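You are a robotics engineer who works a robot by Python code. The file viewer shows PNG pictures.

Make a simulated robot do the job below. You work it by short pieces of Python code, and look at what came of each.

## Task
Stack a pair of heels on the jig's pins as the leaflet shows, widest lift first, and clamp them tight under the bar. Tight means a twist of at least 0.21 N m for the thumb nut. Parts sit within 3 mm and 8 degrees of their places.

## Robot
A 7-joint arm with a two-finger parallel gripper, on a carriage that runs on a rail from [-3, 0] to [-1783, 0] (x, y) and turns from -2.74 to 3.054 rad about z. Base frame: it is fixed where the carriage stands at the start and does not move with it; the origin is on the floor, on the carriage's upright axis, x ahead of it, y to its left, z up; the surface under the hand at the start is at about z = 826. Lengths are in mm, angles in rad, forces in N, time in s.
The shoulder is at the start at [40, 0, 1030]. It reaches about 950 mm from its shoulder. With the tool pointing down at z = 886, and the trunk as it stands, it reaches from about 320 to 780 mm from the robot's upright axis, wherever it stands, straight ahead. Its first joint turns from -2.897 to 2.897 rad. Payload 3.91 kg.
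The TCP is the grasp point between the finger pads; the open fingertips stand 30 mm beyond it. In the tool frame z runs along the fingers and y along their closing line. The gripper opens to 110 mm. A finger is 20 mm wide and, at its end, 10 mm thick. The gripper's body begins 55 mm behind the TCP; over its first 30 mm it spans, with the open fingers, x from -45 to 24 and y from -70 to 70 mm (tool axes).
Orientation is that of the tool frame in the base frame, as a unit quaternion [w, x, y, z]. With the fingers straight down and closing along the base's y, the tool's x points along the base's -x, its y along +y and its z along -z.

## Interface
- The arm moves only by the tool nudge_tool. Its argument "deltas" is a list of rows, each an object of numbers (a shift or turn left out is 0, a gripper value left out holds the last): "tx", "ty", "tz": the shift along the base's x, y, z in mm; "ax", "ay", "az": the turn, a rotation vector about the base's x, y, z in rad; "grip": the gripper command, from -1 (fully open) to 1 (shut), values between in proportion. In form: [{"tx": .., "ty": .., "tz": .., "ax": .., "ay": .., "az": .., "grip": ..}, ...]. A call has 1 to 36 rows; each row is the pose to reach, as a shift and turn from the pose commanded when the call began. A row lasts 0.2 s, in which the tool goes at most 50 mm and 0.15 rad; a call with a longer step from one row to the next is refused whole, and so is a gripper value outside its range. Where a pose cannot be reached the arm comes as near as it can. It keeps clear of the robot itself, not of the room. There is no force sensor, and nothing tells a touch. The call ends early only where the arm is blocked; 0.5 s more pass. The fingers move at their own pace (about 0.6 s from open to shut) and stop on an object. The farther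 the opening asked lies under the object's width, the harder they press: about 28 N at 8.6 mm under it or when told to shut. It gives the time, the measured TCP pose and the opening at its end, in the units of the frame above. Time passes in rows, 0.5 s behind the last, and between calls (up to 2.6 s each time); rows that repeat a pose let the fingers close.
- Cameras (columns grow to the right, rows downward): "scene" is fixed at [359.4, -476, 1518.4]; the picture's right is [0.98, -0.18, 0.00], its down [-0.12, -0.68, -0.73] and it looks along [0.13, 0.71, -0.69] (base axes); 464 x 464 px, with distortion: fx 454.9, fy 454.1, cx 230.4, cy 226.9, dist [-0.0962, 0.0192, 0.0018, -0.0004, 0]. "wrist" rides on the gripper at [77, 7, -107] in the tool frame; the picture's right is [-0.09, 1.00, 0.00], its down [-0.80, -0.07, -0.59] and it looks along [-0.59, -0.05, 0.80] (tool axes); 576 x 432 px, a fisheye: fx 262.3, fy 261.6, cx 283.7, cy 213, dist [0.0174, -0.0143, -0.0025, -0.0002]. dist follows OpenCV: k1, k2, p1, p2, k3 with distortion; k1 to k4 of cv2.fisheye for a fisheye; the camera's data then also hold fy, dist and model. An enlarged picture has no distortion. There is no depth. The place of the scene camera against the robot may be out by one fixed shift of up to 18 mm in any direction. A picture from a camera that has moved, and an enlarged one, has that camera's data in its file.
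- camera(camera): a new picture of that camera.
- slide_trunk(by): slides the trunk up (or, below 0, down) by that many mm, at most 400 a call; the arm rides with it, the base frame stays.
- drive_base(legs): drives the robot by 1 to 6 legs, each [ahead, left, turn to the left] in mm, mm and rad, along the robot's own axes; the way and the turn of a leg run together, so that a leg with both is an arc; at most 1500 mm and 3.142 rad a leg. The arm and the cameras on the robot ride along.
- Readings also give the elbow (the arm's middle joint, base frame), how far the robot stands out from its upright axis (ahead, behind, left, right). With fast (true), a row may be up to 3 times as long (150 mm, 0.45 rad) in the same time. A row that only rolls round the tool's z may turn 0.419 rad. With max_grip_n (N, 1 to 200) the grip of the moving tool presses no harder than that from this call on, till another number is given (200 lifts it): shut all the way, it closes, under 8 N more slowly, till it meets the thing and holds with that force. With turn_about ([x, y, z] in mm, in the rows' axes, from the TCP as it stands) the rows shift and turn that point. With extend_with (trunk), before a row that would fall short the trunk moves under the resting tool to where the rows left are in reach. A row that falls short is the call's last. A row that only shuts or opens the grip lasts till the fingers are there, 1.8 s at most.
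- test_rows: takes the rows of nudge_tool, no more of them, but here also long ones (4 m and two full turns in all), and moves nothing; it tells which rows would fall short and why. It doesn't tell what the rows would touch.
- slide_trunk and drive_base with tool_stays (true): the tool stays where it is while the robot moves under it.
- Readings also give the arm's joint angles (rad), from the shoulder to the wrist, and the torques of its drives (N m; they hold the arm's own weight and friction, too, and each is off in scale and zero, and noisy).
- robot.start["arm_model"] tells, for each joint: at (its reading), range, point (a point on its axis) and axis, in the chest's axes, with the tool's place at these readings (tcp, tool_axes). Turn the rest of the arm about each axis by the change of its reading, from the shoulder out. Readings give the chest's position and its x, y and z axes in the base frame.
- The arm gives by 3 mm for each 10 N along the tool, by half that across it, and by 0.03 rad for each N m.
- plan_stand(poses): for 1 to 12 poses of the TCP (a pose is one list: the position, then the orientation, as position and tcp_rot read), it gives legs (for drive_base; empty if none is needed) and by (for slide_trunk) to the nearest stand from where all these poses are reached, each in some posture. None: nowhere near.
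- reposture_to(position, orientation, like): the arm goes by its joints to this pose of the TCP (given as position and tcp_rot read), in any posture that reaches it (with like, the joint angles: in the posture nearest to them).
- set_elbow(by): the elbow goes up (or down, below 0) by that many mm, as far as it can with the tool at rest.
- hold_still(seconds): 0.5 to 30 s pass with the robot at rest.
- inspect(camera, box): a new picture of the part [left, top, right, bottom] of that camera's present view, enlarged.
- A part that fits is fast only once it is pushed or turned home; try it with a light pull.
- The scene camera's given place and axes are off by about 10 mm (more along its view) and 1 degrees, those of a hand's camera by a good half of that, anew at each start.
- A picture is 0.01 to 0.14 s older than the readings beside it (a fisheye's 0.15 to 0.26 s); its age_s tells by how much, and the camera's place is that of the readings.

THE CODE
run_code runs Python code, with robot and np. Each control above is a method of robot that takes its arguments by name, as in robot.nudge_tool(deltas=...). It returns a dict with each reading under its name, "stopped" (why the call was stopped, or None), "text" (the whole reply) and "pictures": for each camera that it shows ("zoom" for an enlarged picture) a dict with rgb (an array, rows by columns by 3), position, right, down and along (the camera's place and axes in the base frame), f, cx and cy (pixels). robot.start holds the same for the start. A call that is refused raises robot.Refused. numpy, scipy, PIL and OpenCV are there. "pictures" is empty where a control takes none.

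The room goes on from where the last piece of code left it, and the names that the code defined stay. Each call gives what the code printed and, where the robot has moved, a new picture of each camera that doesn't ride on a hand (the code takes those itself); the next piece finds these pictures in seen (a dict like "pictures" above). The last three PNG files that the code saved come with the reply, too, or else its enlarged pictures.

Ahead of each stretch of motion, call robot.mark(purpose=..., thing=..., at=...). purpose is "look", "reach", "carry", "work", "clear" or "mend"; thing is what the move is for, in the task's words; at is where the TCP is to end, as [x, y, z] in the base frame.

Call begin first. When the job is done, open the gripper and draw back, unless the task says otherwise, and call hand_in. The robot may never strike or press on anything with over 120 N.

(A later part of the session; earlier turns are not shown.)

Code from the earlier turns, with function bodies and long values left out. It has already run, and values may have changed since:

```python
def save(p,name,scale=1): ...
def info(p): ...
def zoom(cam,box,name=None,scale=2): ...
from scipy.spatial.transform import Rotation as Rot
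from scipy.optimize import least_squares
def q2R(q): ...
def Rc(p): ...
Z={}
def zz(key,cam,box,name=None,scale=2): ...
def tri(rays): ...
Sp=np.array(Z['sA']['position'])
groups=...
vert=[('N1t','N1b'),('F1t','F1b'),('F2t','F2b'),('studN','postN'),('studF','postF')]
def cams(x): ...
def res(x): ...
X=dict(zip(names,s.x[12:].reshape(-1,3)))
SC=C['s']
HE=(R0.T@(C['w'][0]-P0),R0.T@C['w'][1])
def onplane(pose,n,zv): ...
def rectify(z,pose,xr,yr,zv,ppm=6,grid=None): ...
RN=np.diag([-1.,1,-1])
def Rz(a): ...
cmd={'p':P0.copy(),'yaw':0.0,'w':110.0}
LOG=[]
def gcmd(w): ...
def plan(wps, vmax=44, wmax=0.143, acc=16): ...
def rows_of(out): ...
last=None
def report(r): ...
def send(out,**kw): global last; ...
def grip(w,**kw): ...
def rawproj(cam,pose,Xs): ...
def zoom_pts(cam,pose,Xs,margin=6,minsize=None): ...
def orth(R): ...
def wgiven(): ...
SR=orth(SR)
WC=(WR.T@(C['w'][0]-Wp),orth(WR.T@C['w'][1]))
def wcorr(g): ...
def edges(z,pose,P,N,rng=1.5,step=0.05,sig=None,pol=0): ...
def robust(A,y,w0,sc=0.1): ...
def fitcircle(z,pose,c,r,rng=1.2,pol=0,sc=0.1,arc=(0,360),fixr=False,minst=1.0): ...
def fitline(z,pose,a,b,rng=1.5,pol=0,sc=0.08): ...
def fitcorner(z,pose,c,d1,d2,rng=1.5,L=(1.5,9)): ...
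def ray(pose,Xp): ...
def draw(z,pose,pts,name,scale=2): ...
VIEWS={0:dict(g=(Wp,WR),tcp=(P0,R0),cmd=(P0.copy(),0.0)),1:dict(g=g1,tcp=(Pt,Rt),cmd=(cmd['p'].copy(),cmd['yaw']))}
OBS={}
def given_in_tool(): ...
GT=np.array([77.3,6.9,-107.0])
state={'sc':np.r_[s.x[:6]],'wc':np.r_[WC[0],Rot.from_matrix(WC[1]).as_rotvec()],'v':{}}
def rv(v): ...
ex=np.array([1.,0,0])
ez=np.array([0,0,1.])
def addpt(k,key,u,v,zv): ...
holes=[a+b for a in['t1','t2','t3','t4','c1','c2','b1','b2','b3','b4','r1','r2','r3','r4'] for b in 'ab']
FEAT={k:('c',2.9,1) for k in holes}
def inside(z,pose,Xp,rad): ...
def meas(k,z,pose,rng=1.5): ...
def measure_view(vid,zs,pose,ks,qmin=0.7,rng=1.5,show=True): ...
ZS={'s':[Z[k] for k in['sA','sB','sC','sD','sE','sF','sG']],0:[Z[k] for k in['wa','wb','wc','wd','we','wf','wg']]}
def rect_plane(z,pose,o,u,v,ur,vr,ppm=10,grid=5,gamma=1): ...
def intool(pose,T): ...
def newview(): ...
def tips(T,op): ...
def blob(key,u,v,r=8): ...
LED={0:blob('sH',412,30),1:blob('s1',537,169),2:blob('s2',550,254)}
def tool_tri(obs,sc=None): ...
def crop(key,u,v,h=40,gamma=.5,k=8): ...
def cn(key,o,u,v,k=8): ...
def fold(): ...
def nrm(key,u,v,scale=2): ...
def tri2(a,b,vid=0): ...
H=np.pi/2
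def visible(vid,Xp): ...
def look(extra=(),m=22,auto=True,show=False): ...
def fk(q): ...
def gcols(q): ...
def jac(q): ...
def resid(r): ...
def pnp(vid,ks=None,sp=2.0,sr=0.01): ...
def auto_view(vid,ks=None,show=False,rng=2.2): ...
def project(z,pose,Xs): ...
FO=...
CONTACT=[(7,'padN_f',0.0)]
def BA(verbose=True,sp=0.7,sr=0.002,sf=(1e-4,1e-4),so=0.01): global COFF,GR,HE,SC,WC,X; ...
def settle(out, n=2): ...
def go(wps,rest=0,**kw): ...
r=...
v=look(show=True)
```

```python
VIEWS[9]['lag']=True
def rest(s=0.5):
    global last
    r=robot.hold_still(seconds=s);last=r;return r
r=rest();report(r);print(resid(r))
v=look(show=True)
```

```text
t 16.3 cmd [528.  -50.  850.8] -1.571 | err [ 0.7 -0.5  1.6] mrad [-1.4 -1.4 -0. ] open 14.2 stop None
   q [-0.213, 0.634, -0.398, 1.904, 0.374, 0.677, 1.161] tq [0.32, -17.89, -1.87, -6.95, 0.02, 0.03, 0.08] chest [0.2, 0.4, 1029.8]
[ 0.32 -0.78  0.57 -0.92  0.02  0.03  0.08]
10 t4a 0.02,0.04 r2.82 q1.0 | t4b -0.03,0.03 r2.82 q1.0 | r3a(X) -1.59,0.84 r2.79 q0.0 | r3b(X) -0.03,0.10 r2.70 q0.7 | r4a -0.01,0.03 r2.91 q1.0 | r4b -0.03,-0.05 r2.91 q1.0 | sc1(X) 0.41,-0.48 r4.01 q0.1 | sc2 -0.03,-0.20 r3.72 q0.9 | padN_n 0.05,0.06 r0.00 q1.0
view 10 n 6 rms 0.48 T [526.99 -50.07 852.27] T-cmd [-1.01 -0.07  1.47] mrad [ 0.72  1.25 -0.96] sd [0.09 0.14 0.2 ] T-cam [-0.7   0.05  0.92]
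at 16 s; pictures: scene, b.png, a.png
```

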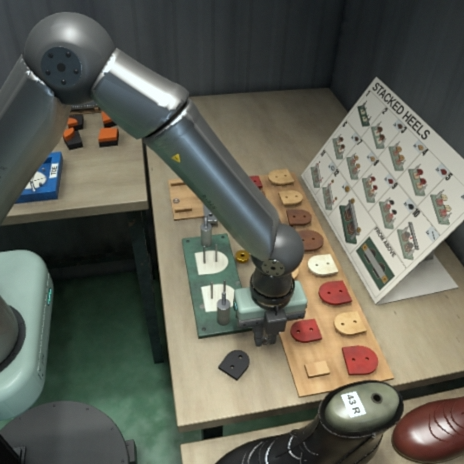

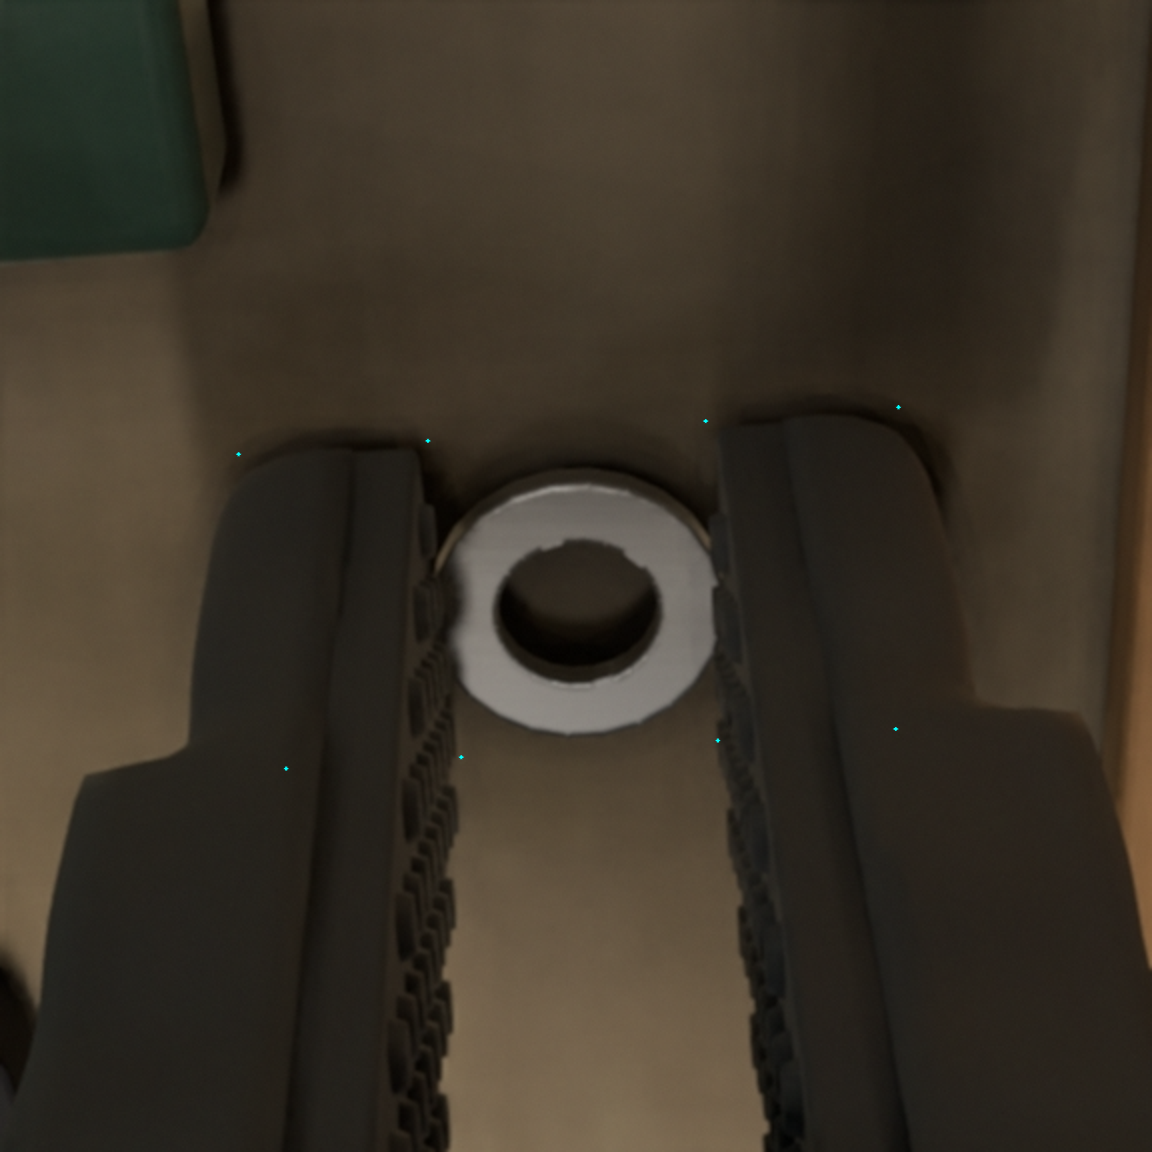

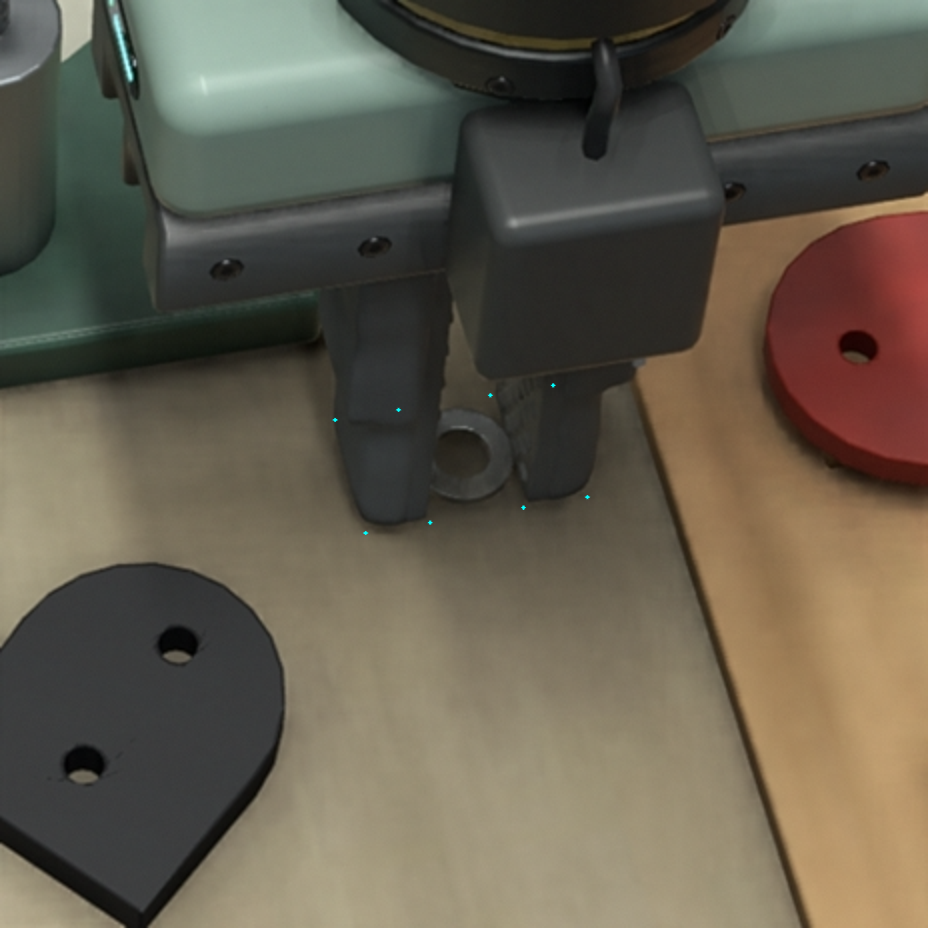

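```python
BA(False)
LF={}
for nm,rev in dict(b2=0,b1=1,t1=0,t2=1,r3=0,r2=1,c1=0,c2=1,b3=0,b4=1,t3=0,t4=1,r1=1,r4=1).items():
    h1,h2=(X[nm+'b'],X[nm+'a']) if rev else (X[nm+'a'],X[nm+'b']);u=(h2-h1);u[2]=0;u/=np.linalg.norm(u);n=np.cross(ez,u)
    lev=dict(b2=0,b1=0,t1=1,t2=1,r3=2,r2=2,c1=3,c2=3,b3=4,b4=4,t3=5,t4=5,r1=6,r4=6)[nm];L0=59.6-1.39*lev;W0=58.2-2.36*lev
    z=max([z for z in ZS['s'] if inside(z,SC,(h1+h2)/2,33)],key=lambda z:z['f'])
    o=np.linspace(-2,2,5)[:,None]
    tf,_=edges(z,SC,h1-13.9*u+o*4*n,np.tile(-u,(5,1)),1.0);tn,_=edges(z,SC,h1+(L0-13.9)*u+o*n,np.tile(u,(5,1)),1.0)
    sg=np.sign(n[1]);cw=h1+(L0-13.9-W0/2-2)*u
    tw,_=edges(z,SC,cw+sg*n*W0/2+o*u*.5,np.tile(sg*n,(5,1)),1.5)
    tb,sb=edges(z,SC,cw-sg*n*(W0/2+np.median(tw))+o*u-6.3*ez,np.tile(-ez,(5,1)),2.0)
    LF[nm]=dict(h1=h1,u=u,lev=lev,rev=rev)
    print(nm,lev,h1,'yaw',round(np.degrees(np.arctan2(u[1],u[0])),1),'flat',round(13.9+np.median(tf),2),'L',round(L0+np.median(tf)+np.median(tn),2),'W',round(W0+2*np.median(tw),2),'th',round(6.3+np.median(tb),2))
for k in['padN_n','t1a','brd1','kB1','N1t','N2t','F1t','F2t','postN','studN']: print(k,X[k])
for p,y in [([676,388,865],H),([678,307,865],-H),([672,-124,865],-H-.12)]:
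    print(robot.test_rows(deltas=[dict(tx=p[0]-cmd['p'][0],ty=p[1]-cmd['p'][1],tz=80,az=y-cmd['yaw']),dict(tx=p[0]-cmd['p'][0],ty=p[1]-cmd['p'][1],tz=p[2]-cmd['p'][2],az=y-cmd['yaw'])])['text'])
save(VIEWS[10]['zs'],'a.png',1)
```

```text
b2 0 [665.3  166.35 840.  ] yaw -0.4 flat 13.9 L 59.69 W 59.01 th 5.13
b1 0 [620.84 241.2  840.  ] yaw -179.4 flat 14.09 L 59.72 W 59.02 th 5.27
t1 1 [587.72  92.87 839.97] yaw -0.1 flat 14.03 L 58.2 W 55.44 th 6.06
t2 1 [692.9  394.36 840.02] yaw -177.0 flat 13.75 L 58.22 W 55.53 th 6.05
r3 2 [ 663.74 -125.34  840.01] yaw -7.0 flat 13.91 L 57.02 W 54.33 th 5.57
r2 2 [695.48  19.84 840.01] yaw 179.9 flat 14.04 L 56.95 W 54.3 th 5.21
c1 3 [587.78 165.78 839.99] yaw -0.2 flat 14.09 L 55.59 W 51.44 th 5.67
c2 3 [695.54  92.75 840.02] yaw 179.9 flat 13.9 L 55.59 W 51.42 th 5.7
b3 4 [669.17 242.34 840.  ] yaw -7.7 flat 13.91 L 54.16 W 49.31 th 5.39
b4 4 [609.47 317.96 840.  ] yaw 177.8 flat 14.06 L 54.89 W 50.06 th 7.77
t3 5 [671.72 311.47 840.01] yaw -0.1 flat 14.08 L 52.58 W 45.74 th 6.08
t4 5 [695.67 -52.5  840.05] yaw -179.2 flat 13.55 L 52.4 W 46.29 th 5.63
r1 6 [611.81 384.29 840.01] yaw 180.0 flat 14.1 L 52.01 W 44.86 th 5.34
r4 6 [611.51 -52.9  840.04] yaw 180.0 flat 14.07 L 51.4 W 44.63 th 5.98
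padN_n [433.74  23.89 832.13]
t1a [587.72  92.87 839.97]
brd1 [ 557.03 -164.56  824.52]
kB1 [477.72 -76.29 826.56]
N1t [450.07  53.55 878.17]
N2t [474.06  53.56 878.17]
F1t [450.08 145.5  878.16]
F2t [474.2  145.48 878.17]
postN [461.76  -0.45 881.19]
studN [461.78  -0.44 910.42]
would fall short: row 1, 2 (row 1: the arm is stretched; short by 12.0 mm and 0.07 rad; the last pose is in reach with the trunk moved by 50.0 mm; with extend_with the robot looks for a place from which the rows are in reach)
every row is in reach
every row is in reach
at 16 s; pictures: scene, a.png
```

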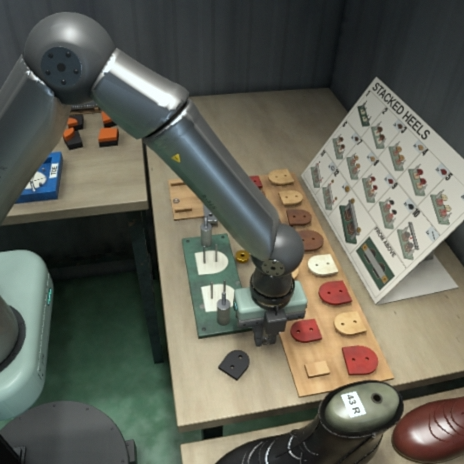

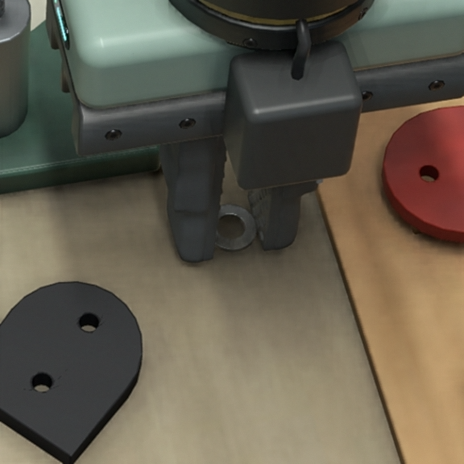

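```python
robot.mark(purpose='carry',thing='washer, onto the table',at=[528,-50,849.2])
send([[528,-50,849.2,-H,9.5],[528,-50,849.2,-H,9.5],[528,-50,849.2,-H,19],[528,-50,849.2,-H,24]]);print(resid(last))
robot.mark(purpose='clear',thing='washer',at=[528,-50,909.2])
r=robot.slide_trunk(by=60);last=r;cmd['p']=cmd['p']+[0,0,60];report(r);print(r['text'])
for p,y in [([676,394,865],H),([465,54,863],-H),([672,-124,865],-H-.12)]:
    print(robot.test_rows(deltas=[dict(tx=p[0]-cmd['p'][0],ty=p[1]-cmd['p'][1],tz=15,az=y-cmd['yaw']),dict(tx=p[0]-cmd['p'][0],ty=p[1]-cmd['p'][1],tz=p[2]-cmd['p'][2],az=y-cmd['yaw'])])['text'])
rest();v=look(show=True);save(VIEWS[v]['raw'],'c.png',2)
```

```text
t 17.3 cmd [528.  -50.  849.2] -1.571 | err [-0.5  0.7  1.2] mrad [ 0.  0. -0.] open 23.6 stop None
   q [-0.211, 0.637, -0.396, 1.904, 0.375, 0.674, 1.159] tq [0.06, -17.48, -1.64, -6.32, 0.05, 0.02, 0.08] chest [0.2, 0.4, 1029.8]
[ 0.06 -0.34  0.8  -0.32  0.05  0.02  0.08]
t 18.6 cmd [528.  -50.  909.2] -1.571 | err [0.2 0.7 0.8] mrad [ 0.  0. -0.] open 23.6 stop None
   q [-0.225, 0.641, -0.414, 1.904, 0.393, 0.677, 1.145] tq [-0.18, -17.3, -1.86, -6.4, -0.01, 0.15, 0.13] chest [0.1, -0.6, 1090.4]
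t: 18.6
position: [528.2, -49.3, 910.0]
tcp_rot: [0.0, 0.707, 0.707, 0.0]
opening: 23.6
joint angles: [-0.225, 0.641, -0.414, 1.904, 0.393, 0.677, 1.145]
joint torques: [-0.18, -17.3, -1.86, -6.4, -0.01, 0.15, 0.13]
elbow: [294.0, 40.0, 1373.2]
trunk travel left (down, up): [-535.0, 55.0]
robot x, y, heading: [-0.8, 0.8, 0.006]
stands out: [586.0, 1993.0, 248.0, 209.0]
chest position: [0.1, -0.6, 1090.4]
chest axes: [[1.0, 0.0, 0.0], [0.0, 1.0, 0.0], [0.0, 0.0, 1.0]]
would fall short: row 1, 2 (row 1: the arm is stretched; short by 8.0 mm and 0.052 rad; no clear posture reaches the last pose from here; it does with the tool turned by [0.0, -0.524, 0.0] rad about the base axes; with extend_with the robot looks for a place from which the rows are in reach)
every row is in reach
every row is in reach
11 t4a 0.03,0.01 r2.85 q1.0 | t4b -0.01,0.02 r2.85 q1.0 | r2a -0.04,0.03 r2.87 q0.9 | r2b -0.03,0.04 r2.85 q1.0 | r3a -0.04,0.01 r2.84 q1.0 | r3b -0.01,-0.05 r2.83 q1.0 | r4a 0.03,0.01 r2.92 q1.0 | r4b 0.01,-0.01 r2.94 q0.9 | sc1(X) 0.03,0.00 r3.79 q0.5 | sc2 -0.06,-0.08 r3.72 q0.9 | padN_n 0.04,0.01 r0.00 q1.0
view 11 n 10 rms 0.28 T [527.53 -50.08 910.05] T-cmd [-0.47 -0.08  0.85] mrad [ 1.03  0.09 -0.08] sd [0.11 0.1  0.11] T-cam [ 0.55 -1.49 -0.17]
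at 19 s; pictures: scene, b.png, a.png, c.png
```

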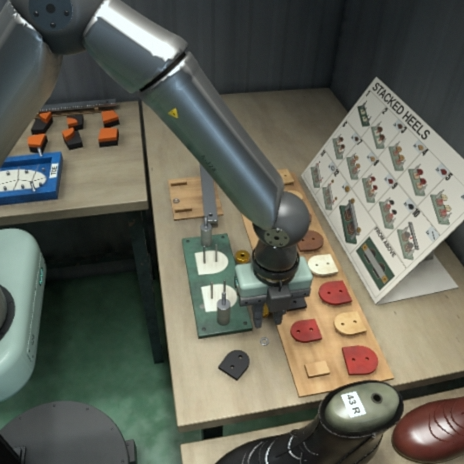

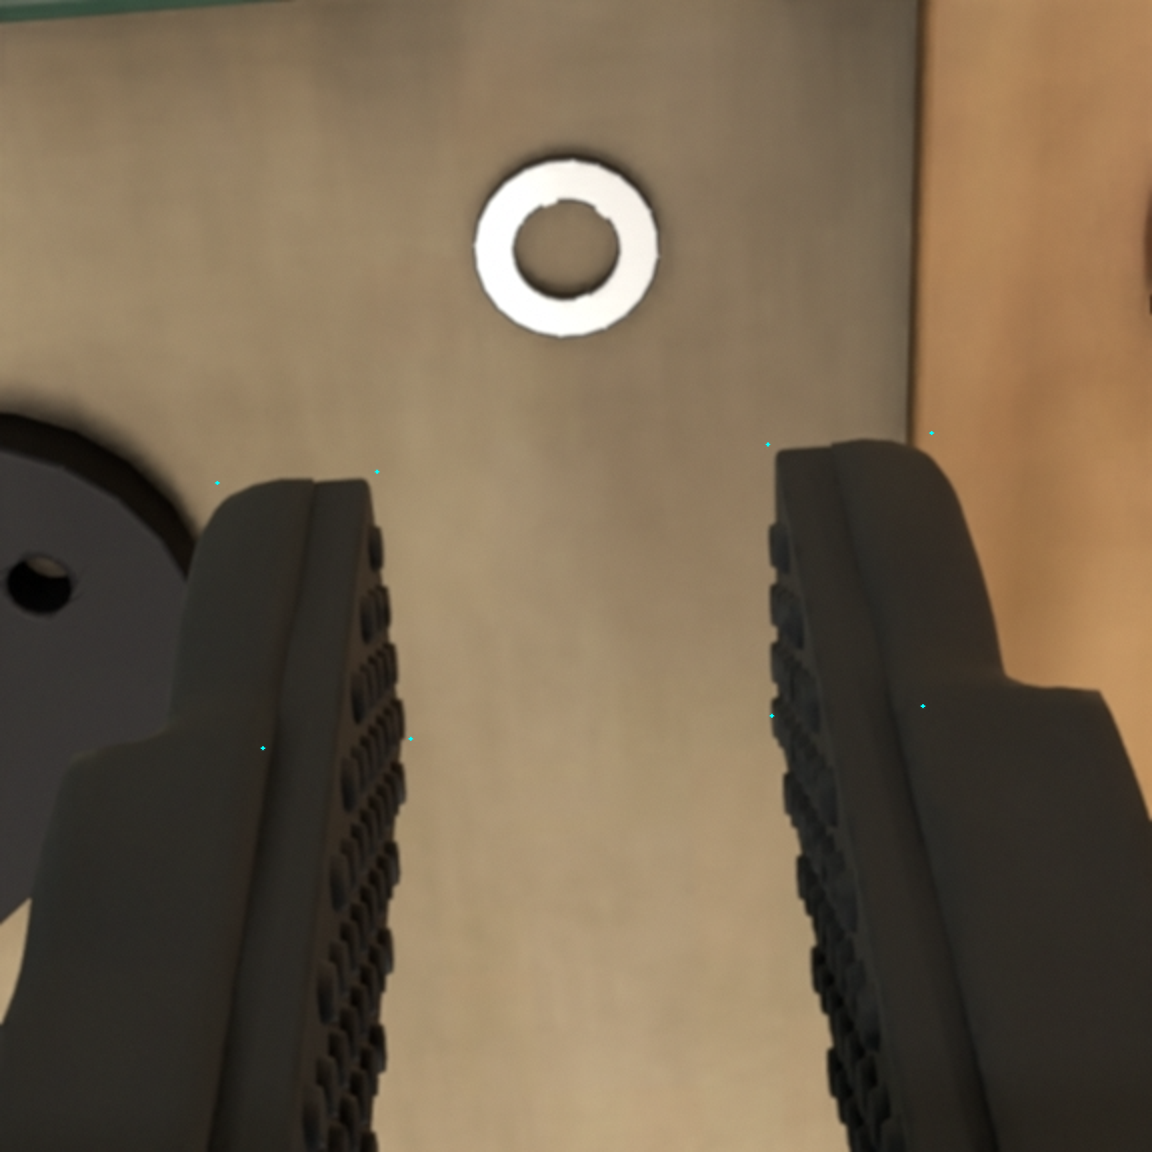

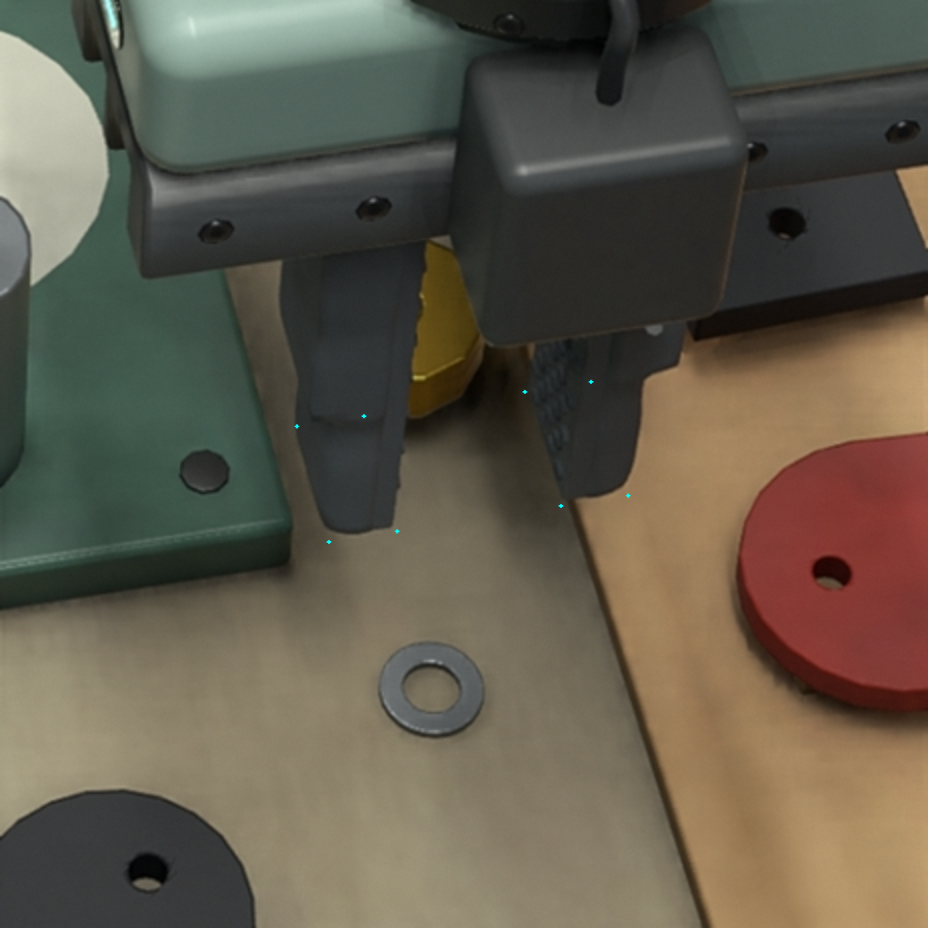

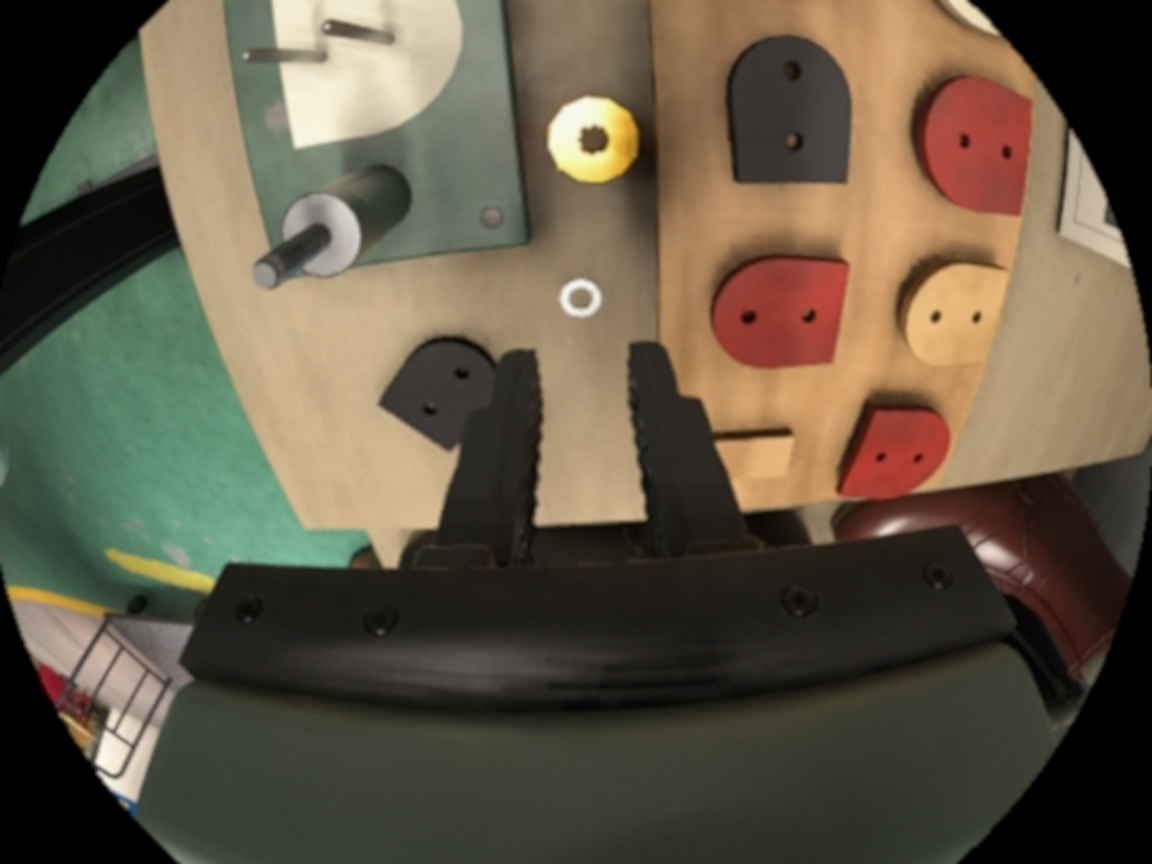

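```python
# where the washer lies now
for o in [o for o in OBS if o[1]=='washA']: del OBS[o]
V=VIEWS[11];zt=820.5
X['washA']=onplane(V['pose'],nrm(V['zw'],566,248),zt+1.6);FEAT['washA']=('c',7.85,0)
for vid,z,ps in((11,V['zw'],V['pose']),('s',V['zs'],SC)):
    c,r_,q=fitcircle(z,ps,X['washA'],7.85,1.5);OBS[(vid,'washA')]=(ray(ps,c),.15);print(c,r_,q)
BA(False);print(X['washA'])
cmd['lean']=0.0
def Rtool(yaw,lean=0): return Rz(yaw)@RN@rv([0,lean,0])
def plan(wps,vmax=44,wmax=0.143,acc=16):
    K=vmax/wmax
    pts=[np.r_[cmd['p'],cmd['yaw']*K,cmd['w'],cmd['lean']*K]];vs=[vmax];rs=[0]
    for w in wps:
        l=pts[-1];pts.append(np.r_[w.get('p',l[:3]),w.get('yaw',l[3]/K)*K,w.get('w',l[4]),w.get('lean',l[5]/K)*K]);vs.append(w.get('v',vmax));rs.append(w.get('r',0))
    def dist(a,b): return max(np.linalg.norm((a-b)[:3]),np.hypot((a-b)[3],(a-b)[5]),1e-6)
    D=[pts[0]];V=[vs[1]]
    def line(b,v):
        a=D[-1];n=max(1,int(np.ceil(dist(a,b)/0.5)))
        for i in range(1,n+1): D.append(a+(b-a)*i/n);V.append(v)
    for i in range(1,len(pts)):
        if i<len(pts)-1 and rs[i]>0:
            l0=dist(pts[i-1],pts[i]);l1=dist(pts[i],pts[i+1])
            r0=min(rs[i],l0*(0.5 if rs[i-1]>0 else 1));r1=min(rs[i],l1*(0.5 if rs[i+1]>0 else 1))
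            a=pts[i]+(pts[i-1]-pts[i])*r0/l0;b=pts[i]+(pts[i+1]-pts[i])*r1/l1
            line(a,vs[i])
            for t in np.linspace(0,1,int(2*(r0+r1))+2)[1:]: D.append((1-t)**2*a+2*t*(1-t)*pts[i]+t*t*b);V.append(vs[i]*(1-t)+vs[i+1]*t)
        else: line(pts[i],vs[i])
    D=np.array(D);V=np.array(V,float);ds=np.array([dist(D[i],D[i+1]) for i in range(len(D)-1)])
    V[0]=min(V[0],4);V[-1]=min(V[-1],2)
    for i in range(1,len(V)): V[i]=min(V[i],np.sqrt(V[i-1]**2+2*acc*ds[i-1]))
    for i in range(len(V)-2,-1,-1): V[i]=min(V[i],np.sqrt(V[i+1]**2+2*acc*0.7*ds[i]))
    T=np.r_[0,np.cumsum(ds/((V[1:]+V[:-1])/2))];n=max(1,int(np.ceil(T[-1])))
    out=np.array([np.interp(np.linspace(0,T[-1],n+1)[1:],T,D[:,j]) for j in range(6)]).T;out[:,[3,5]]/=K
    return out
def rows_of(out):
    rows=[]
    for o in out:
        if abs(o[5]-cmd['lean'])<1e-9: a=np.array([0,0,o[3]-cmd['yaw']])
        else:
            a=Rot.from_matrix(Rtool(o[3],o[5])@Rtool(cmd['yaw'],cmd['lean']).T).as_rotvec();n=np.linalg.norm(a)
            if n>1 and a[2]*(o[3]-cmd['yaw'])<0: a=a/n*(n-2*np.pi)
        rows.append(dict(tx=float(o[0]-cmd['p'][0]),ty=float(o[1]-cmd['p'][1]),tz=float(o[2]-cmd['p'][2]),ax=float(a[0]),ay=float(a[1]),az=float(a[2]),grip=gcmd(o[4])))
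    return rows
def report(r):
    R=q2R(r['tcp_rot']);e=Rot.from_matrix(R@Rtool(cmd['yaw'],cmd['lean']).T).as_rotvec()
    print('t',r['t'],'cmd',cmd['p'],round(cmd['yaw'],3),'| err',np.array(r['position'])-cmd['p'],'mrad',np.round(e*1000,1),'open',r['opening'],'stop',r['stopped'],'res',resid(r),'q7',r['joint angles'][6])
def send(out,**kw):
    global last
    out=np.atleast_2d(np.array(out,float))
    if out.shape[1]==5: out=np.c_[out,np.full(len(out),cmd['lean'])]
    for i in range(0,len(out),36):
        o=out[i:i+36]
        r=robot.nudge_tool(deltas=rows_of(o),**kw)
        cmd['p']=o[-1,:3].copy();cmd['yaw']=float(o[-1,3]);cmd['w']=float(o[-1,4]);cmd['lean']=float(o[-1,5])
        last=r;LOG.append((dict(p=cmd['p'].copy(),yaw=cmd['yaw'],w=cmd['w']),{k:v for k,v in r.items() if k!='pictures'}));report(r)
        if r['stopped']: print(r['text']);raise RuntimeError('stopped')
    return r
def boxpts(x,y,z,d=5):
    g=[np.linspace(a,b,max(2,int(abs(b-a)/d)+1)) for a,b in(x,y,z)];P=np.array(np.meshgrid(*g)).reshape(3,-1).T
    return P[np.any([(P[:,i]==g[i][0])|(P[:,i]==g[i][-1]) for i in range(3)],0)]
BODY=np.vstack([boxpts((-24,24),(-70,70),(-120,-55),6),boxpts((-45,-24),(-20,20),(-100,-55),6),boxpts((55,105),(-25,30),(-135,-85),8)])
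def handpts(w,held=None):
    P=[BODY]
    for s_ in(-1,1): P+=[boxpts((-10,10),(s_*w/2,s_*(w/2+10.5)),(2,30),3),boxpts((-10,10),(s_*w/2,s_*(w/2+15.5)),(-43,2),4),boxpts((-13,13),(s_*w/2,s_*(w/2+20)),(-55,-43))]
    if held is not None: P.append(held)
    return np.vstack(P)
def sd_cyl(P,c,r,z1):
    d=np.c_[np.hypot(P[:,0]-c[0],P[:,1]-c[1])-r,P[:,2]-z1];return np.linalg.norm(np.maximum(d,0),axis=1)+np.minimum(d.max(1),0)
def sd_box(P,c,h,z1,u=ex):
    n=np.cross(ez,u);q=P-np.r_[c[:2],0];d=np.c_[abs(q@u)-h[0],abs(q@n)-h[1],P[:,2]-z1];return np.linalg.norm(np.maximum(d,0),axis=1)+np.minimum(d.max(1),0)
def LW(lev): return 59.7-1.4*lev,58.3-2.36*lev
STACK={'N':0,'F':0};ONBOARD=set(LF);EXTRA={}
def obstacles(P,skip=()):
    o={}
    for k in['N1t','N2t','F1t','F2t']: o[k]=sd_cyl(P,X[k],2,880.3)
    for k in'NF':
        o['post'+k]=sd_cyl(P,X['stud'+k],12,881.3);o['stud'+k]=sd_cyl(P,X['stud'+k],4,910.5)
        if STACK[k]: o['stack'+k]=sd_box(P,X[k+'1t']+16*ex,(30,29),832.2+6*STACK[k])
    for k in ONBOARD: L,W=LW(LF[k]['lev']);o[k]=sd_box(P,LF[k]['h1']+(L/2-14)*LF[k]['u'],(L/2,W/2),840,LF[k]['u'])
    o['leaflet']=((740+(402-P[:,1])*0.05+(P[:,2]-821)*0.55)-P[:,0])*0.87;o['boot']=sd_box(P,np.array([600,-260.]),(200,70),965)
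    for k,f in EXTRA.items(): o[k]=f(P)
    return {k:v.min() for k,v in o.items() if k not in skip}
def check(out,held=None,skip=(),wfix=None,quiet=False):
    Q=np.vstack([np.r_[cmd['p'],cmd['yaw'],cmd['w'],cmd['lean']],out]);best={}
    for i in range(len(Q)-1):
        for t in(0.33,.66,1):
            q=Q[i]*(1-t)+Q[i+1]*t;P=q[:3]+handpts(wfix or q[4],held)@Rtool(q[3],q[5]).T
            for k,d in obstacles(P,skip).items():
                if d<best.get(k,(1e9,))[0]: best[k]=(round(float(d),1),i)
    b=sorted(best.items(),key=lambda kv:kv[1][0])[:4]
    if not quiet: print('rows',len(out),'clear',b)
    return b[0][1][0]
OFF=np.array([-0.7,0,0.6])
def pick_pose(nm):
    F=LF[nm];L,W=LW(F['lev']);c=F['h1']+(L/2-14)*F['u'];yaw=np.arctan2(F['u'][1],F['u'][0])-H;yaw=(yaw+np.pi)%(2*np.pi)-np.pi
    return np.r_[c[:2],F['h1'][2]-6+1.0+30],yaw,L
p,yaw,L=pick_pose('b2');p=p-OFF;print(p,yaw,L)
out=plan([dict(p=[p[0],p[1],905],yaw=yaw,w=L+8,r=28),dict(p=p+[0,0,10],v=20),dict(p=p,v=7)]);assert check(out)>2.5
robot.mark(purpose='reach',thing='widest brown lift',at=list(p))
send(out);rest();v=look(show=True)
```

```text
[527.48 -49.99 822.1 ] 7.71485269385449 1.0
[527.38 -50.56 822.1 ] 8.085849581473997 0.7916666666666666
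[527.52 -49.98 821.56]
[681.85 166.23 864.4 ] -1.5782706999964895 59.7
rows 11 clear [('b2', (3.3, 9)), ('c1', (8.2, 10)), ('leaflet', (28.2, 10)), ('b1', (35.7, 9))]
t 21.9 cmd [681.85 166.23 864.4 ] -1.578 | err [-0.85  0.87  1.3 ] mrad [ 2.8 -2.8 -1. ] open 67.6 stop None res [ 0.36 -0.81  0.98 -0.32  0.13 -0.02  0.06] q7 1.613
12 c1a -0.01,-0.06 r2.90 q1.0 | c1b 0.02,0.00 r2.91 q1.0 | b1a 0.01,-0.03 r2.93 q0.9 | b1b -0.06,-0.02 r2.93 q1.0 | b2a -0.06,0.01 r2.94 q1.0 | b2b -0.01,0.02 r2.95 q1.0 | b3a(X) 0.08,0.18 r3.21 q0.7 | b3b 0.11,0.02 r3.15 q0.9 | sc4 0.22,0.17 r4.13 q0.8 | padN_f 0.02,0.15 r0.00 q1.0 | padF_n -0.11,-0.19 r0.00 q0.8
view 12 n 10 rms 0.54 T [680.71 166.42 865.76] T-cmd [-1.14  0.19  1.36] mrad [ 1.92 -0.9  -2.58] sd [0.05 0.08 0.12] T-cam [-0.91 -1.26  0.51]
at 22 s; pictures: scene, b.png, a.png
```

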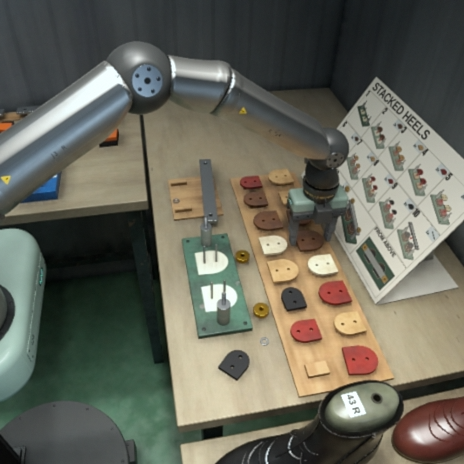

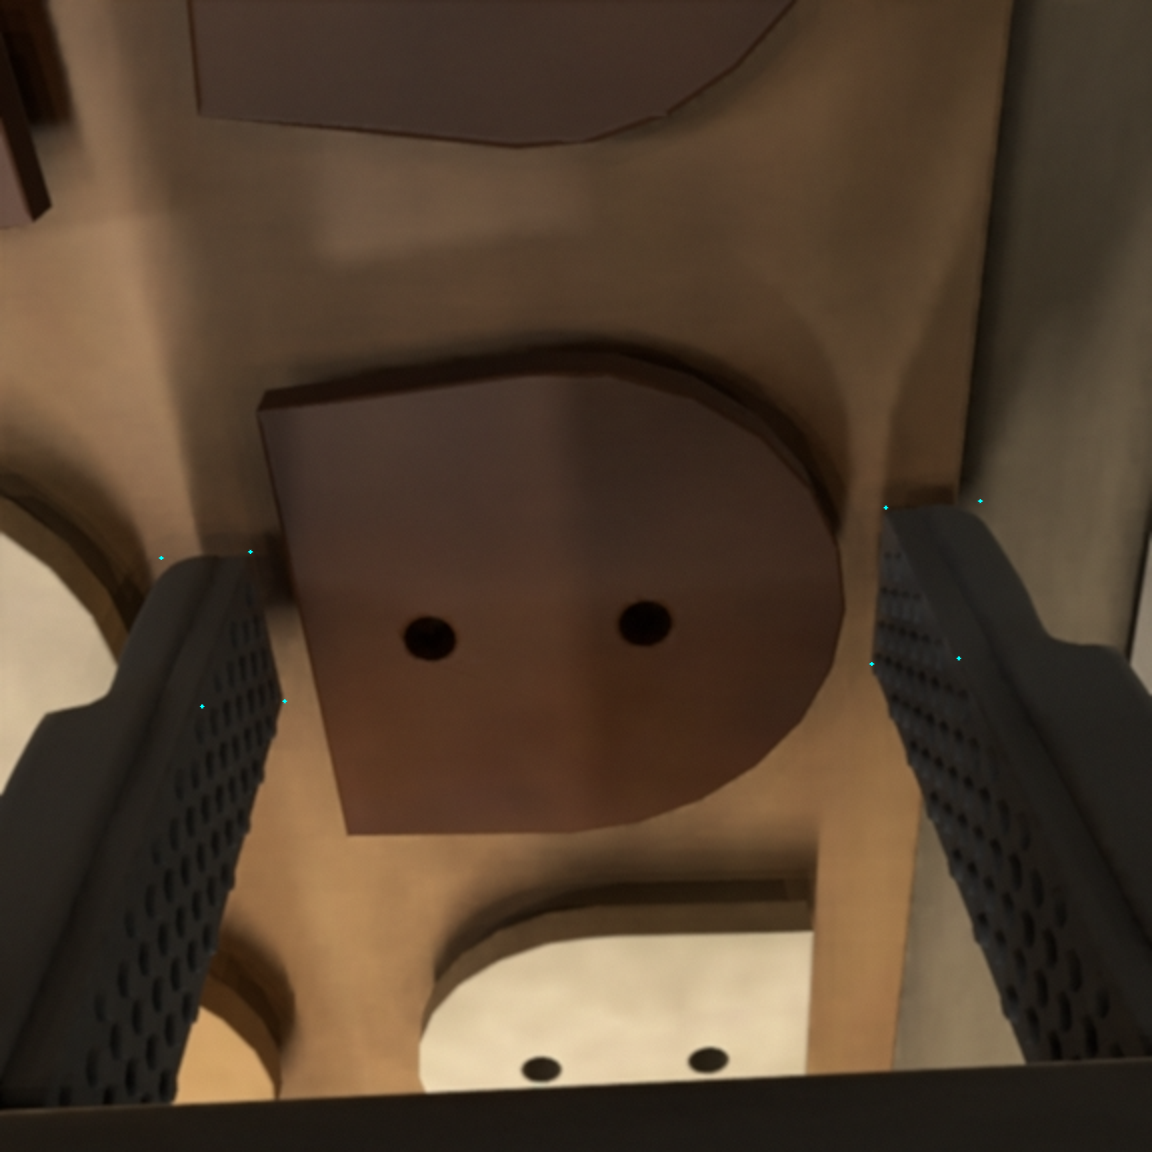

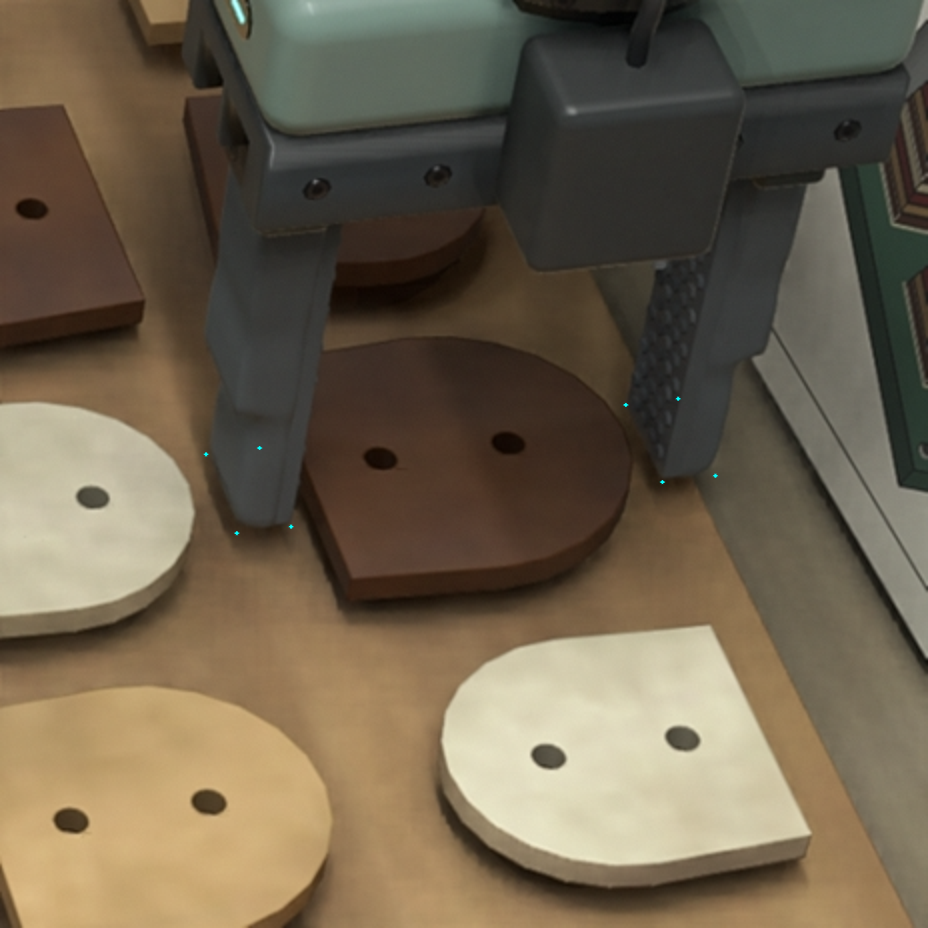

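```python
OFF=np.array([-1.0,0.1,1.1])
HP=23.95
def drop_feat(nm):
    for s_ in'ab': FEAT.pop(nm+s_,None)
    ONBOARD.discard(nm)
def inhand(lev,ztop,show=None,guess=None):
    # holes of the held lift in the tool frame; tool frame has z down, so fit in a mirrored helper frame
    L,W=LW(lev);g=guess if guess is not None else np.array([[0,-L/2+14,ztop],[0,-L/2+14+HP,ztop]],float);g=g.copy();g[:,2]=ztop
    z=zoom_pts('wrist',HE,np.vstack([g+[5,-5,0],g+[-5,5,0]]),6);hs=[];qs=[]
    for h in g:
        c,r_,q=fitcircle(z,HE,h,2.92,2.2,pol=1);c,r_,q=fitcircle(z,HE,c,2.92,0.8,pol=1);hs.append(c);qs.append((round(float(r_),2),round(float(q),2)))
    hs=np.array(hs);k=HP/np.linalg.norm(hs[1]-hs[0]);zs=HE[0][2]+(ztop-HE[0][2])*k
    print('in hand',hs[0],hs[1],'yaw mrad',round(1000*np.arctan2(*(hs[1]-hs[0])[:2]),1),'r,q',qs,'z by spacing',round(zs,2),'assumed',round(ztop,2))
    if show:
        a=np.linspace(0,2*np.pi,10)[:,None];draw(z,HE,np.vstack([h+2.92*np.c_[np.cos(a),np.sin(a),0*a] for h in hs]),show,1)
    return hs,zs,qs
def liftpts(lev,hs):
    L,W=LW(lev);u=(hs[1]-hs[0])/np.linalg.norm(hs[1]-hs[0]);n=np.cross(ez,u);a=np.linspace(-H,H,15)[:,None]
    o=np.vstack([hs[0]+(L-14-W/2)*u+W/2*(np.cos(a)*u+np.sin(a)*n)]+[hs[0]+t*u+s_*n*W/2 for t in np.linspace(-14,L-14-W/2,6) for s_ in np.linspace(-1,1,9)]);return np.vstack([o,o+6*ez])
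def pins(k): return np.array([X[k+'1t'],X[k+'2t']])
def hover_pose(k,hs,zbot,lean=0):
    # tool pose that puts the holes over the pins with the lift's underside at zbot
    Pn=pins(k);a=Pn[1]-Pn[0];b=Rtool(-H,lean)@(hs[1]-hs[0]);yaw=-H+np.arctan2(a[1],a[0])-np.arctan2(b[1],b[0])
    c=Pn.mean(0);c[2]=zbot+6;return c-Rtool(yaw,lean)@hs.mean(0),yaw
robot.mark(purpose='reach',thing='widest brown lift',at=list(cmd['p']-[0,0,.6]))
p=cmd['p']-[0,0,0.6];send([np.r_[p,cmd['yaw'],62],np.r_[p,cmd['yaw'],L-9],np.r_[p,cmd['yaw'],L-9],np.r_[p,cmd['yaw'],L-9]])
drop_feat('b2');v=newview();auto_view(v);zt_=VIEWS[v]['T'][0][2]-840.0
hs,zs,qs=inhand(0,zt_,'c.png')
p,yaw=hover_pose('N',hs,884.5);p=p-OFF;print(p,yaw)
p0=cmd['p']
out=plan([dict(p=p0+[0,0,45],r=25,v=30),dict(p=[p[0]+45,p[1],p[2]+8],yaw=yaw,r=40),dict(p=p,v=20)]);assert check(out,liftpts(0,hs),wfix=L)>3
robot.mark(purpose='carry',thing='widest brown lift, over the near pins',at=list(p))
send(out);rest();v=look(show=True);save(VIEWS[v]['raw'],'c.png',2)
hs2,zs,qs=inhand(0,zt_,guess=hs)
T=VIEWS[v]['T'];print('holes-pins',(T[0]+hs2@T[1].T)-pins('N'))
```

```text
t 24.2 cmd [681.85 166.23 863.8 ] -1.578 | err [-1.15  0.57  0.8 ] mrad [ 2.8 -2.8 -1. ] open 58.8 stop None res [ 0.56 -0.33  1.06 -0.6   0.04  0.03  0.04] q7 1.609
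view 13 n 8 rms 0.52 T [680.45 165.43 864.71] T-cmd [-1.4  -0.8   0.91] mrad [ 1.51 -1.12 -2.62] sd [0.06 0.07 0.09] T-cam [-0.39 -0.01 -1.36]
in hand [  0.81 -15.86  24.71] [ 0.96  8.05 24.71] yaw mrad 6.1 r,q [(2.94, 1.0), (2.94, 1.0)] z by spacing 24.88 assumed 24.71
[467.02  52.68 914.11] -1.5763469189364028
rows 10 clear [('N1t', (3.1, 9)), ('N2t', (3.9, 9)), ('c1', (12.2, 0)), ('postN', (12.9, 9))]
t 26.7 cmd [467.02  52.68 914.11] -1.576 | err [-0.02  0.02  2.09] mrad [ 2.8 -2.8 -2.9] open 58.8 stop None res [-0.16 -0.38  0.63 -1.11  0.01  0.1   0.08] q7 1.367
14 t1a -0.02,0.00 r2.89 q1.0 | t1b 0.01,-0.00 r2.88 q1.0 | t4a 0.00,0.02 r2.75 q1.0 | t4b -0.02,0.03 r2.74 q1.0 | c2a -0.09,0.08 r2.72 q1.0 | r2a 0.05,-0.04 r2.83 q1.0 | r2b 0.05,-0.04 r2.82 q1.0 | r4a 0.02,-0.01 r2.80 q1.0 | r4b -0.06,-0.02 r2.84 q1.0 | sc1(X) -0.17,0.15 r3.77 q0.4 | sc2(X) 0.05,-0.19 r3.78 q0.7 | padN_n(X) -3.33,1.55 r0.00 q0.1 | padN_f 0.03,-0.05 r0.00 q1.0 | padF_n -0.00,0.04 r0.00 q1.0 | washA(X) 0.02,-0.09 r8.12 q0.6
view 14 n 11 rms 0.31 T [466.9   52.26 916.13] T-cmd [-0.11 -0.43  2.02] mrad [ 2.59 -1.04 -5.58] sd [0.1  0.09 0.15] T-cam [0.35 0.1  0.24]
in hand [  1.12 -15.91  24.71] [ 1.27  7.96 24.71] yaw mrad 6.2 r,q [(3.13, 0.73), (3.02, 0.71)] z by spacing 25.14 assumed 24.71
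holes-pins [[ 0.9  -0.07 13.25]
 [ 0.8  -0.2  13.27]]
at 27 s; pictures: scene, b.png, a.png, c.png
```

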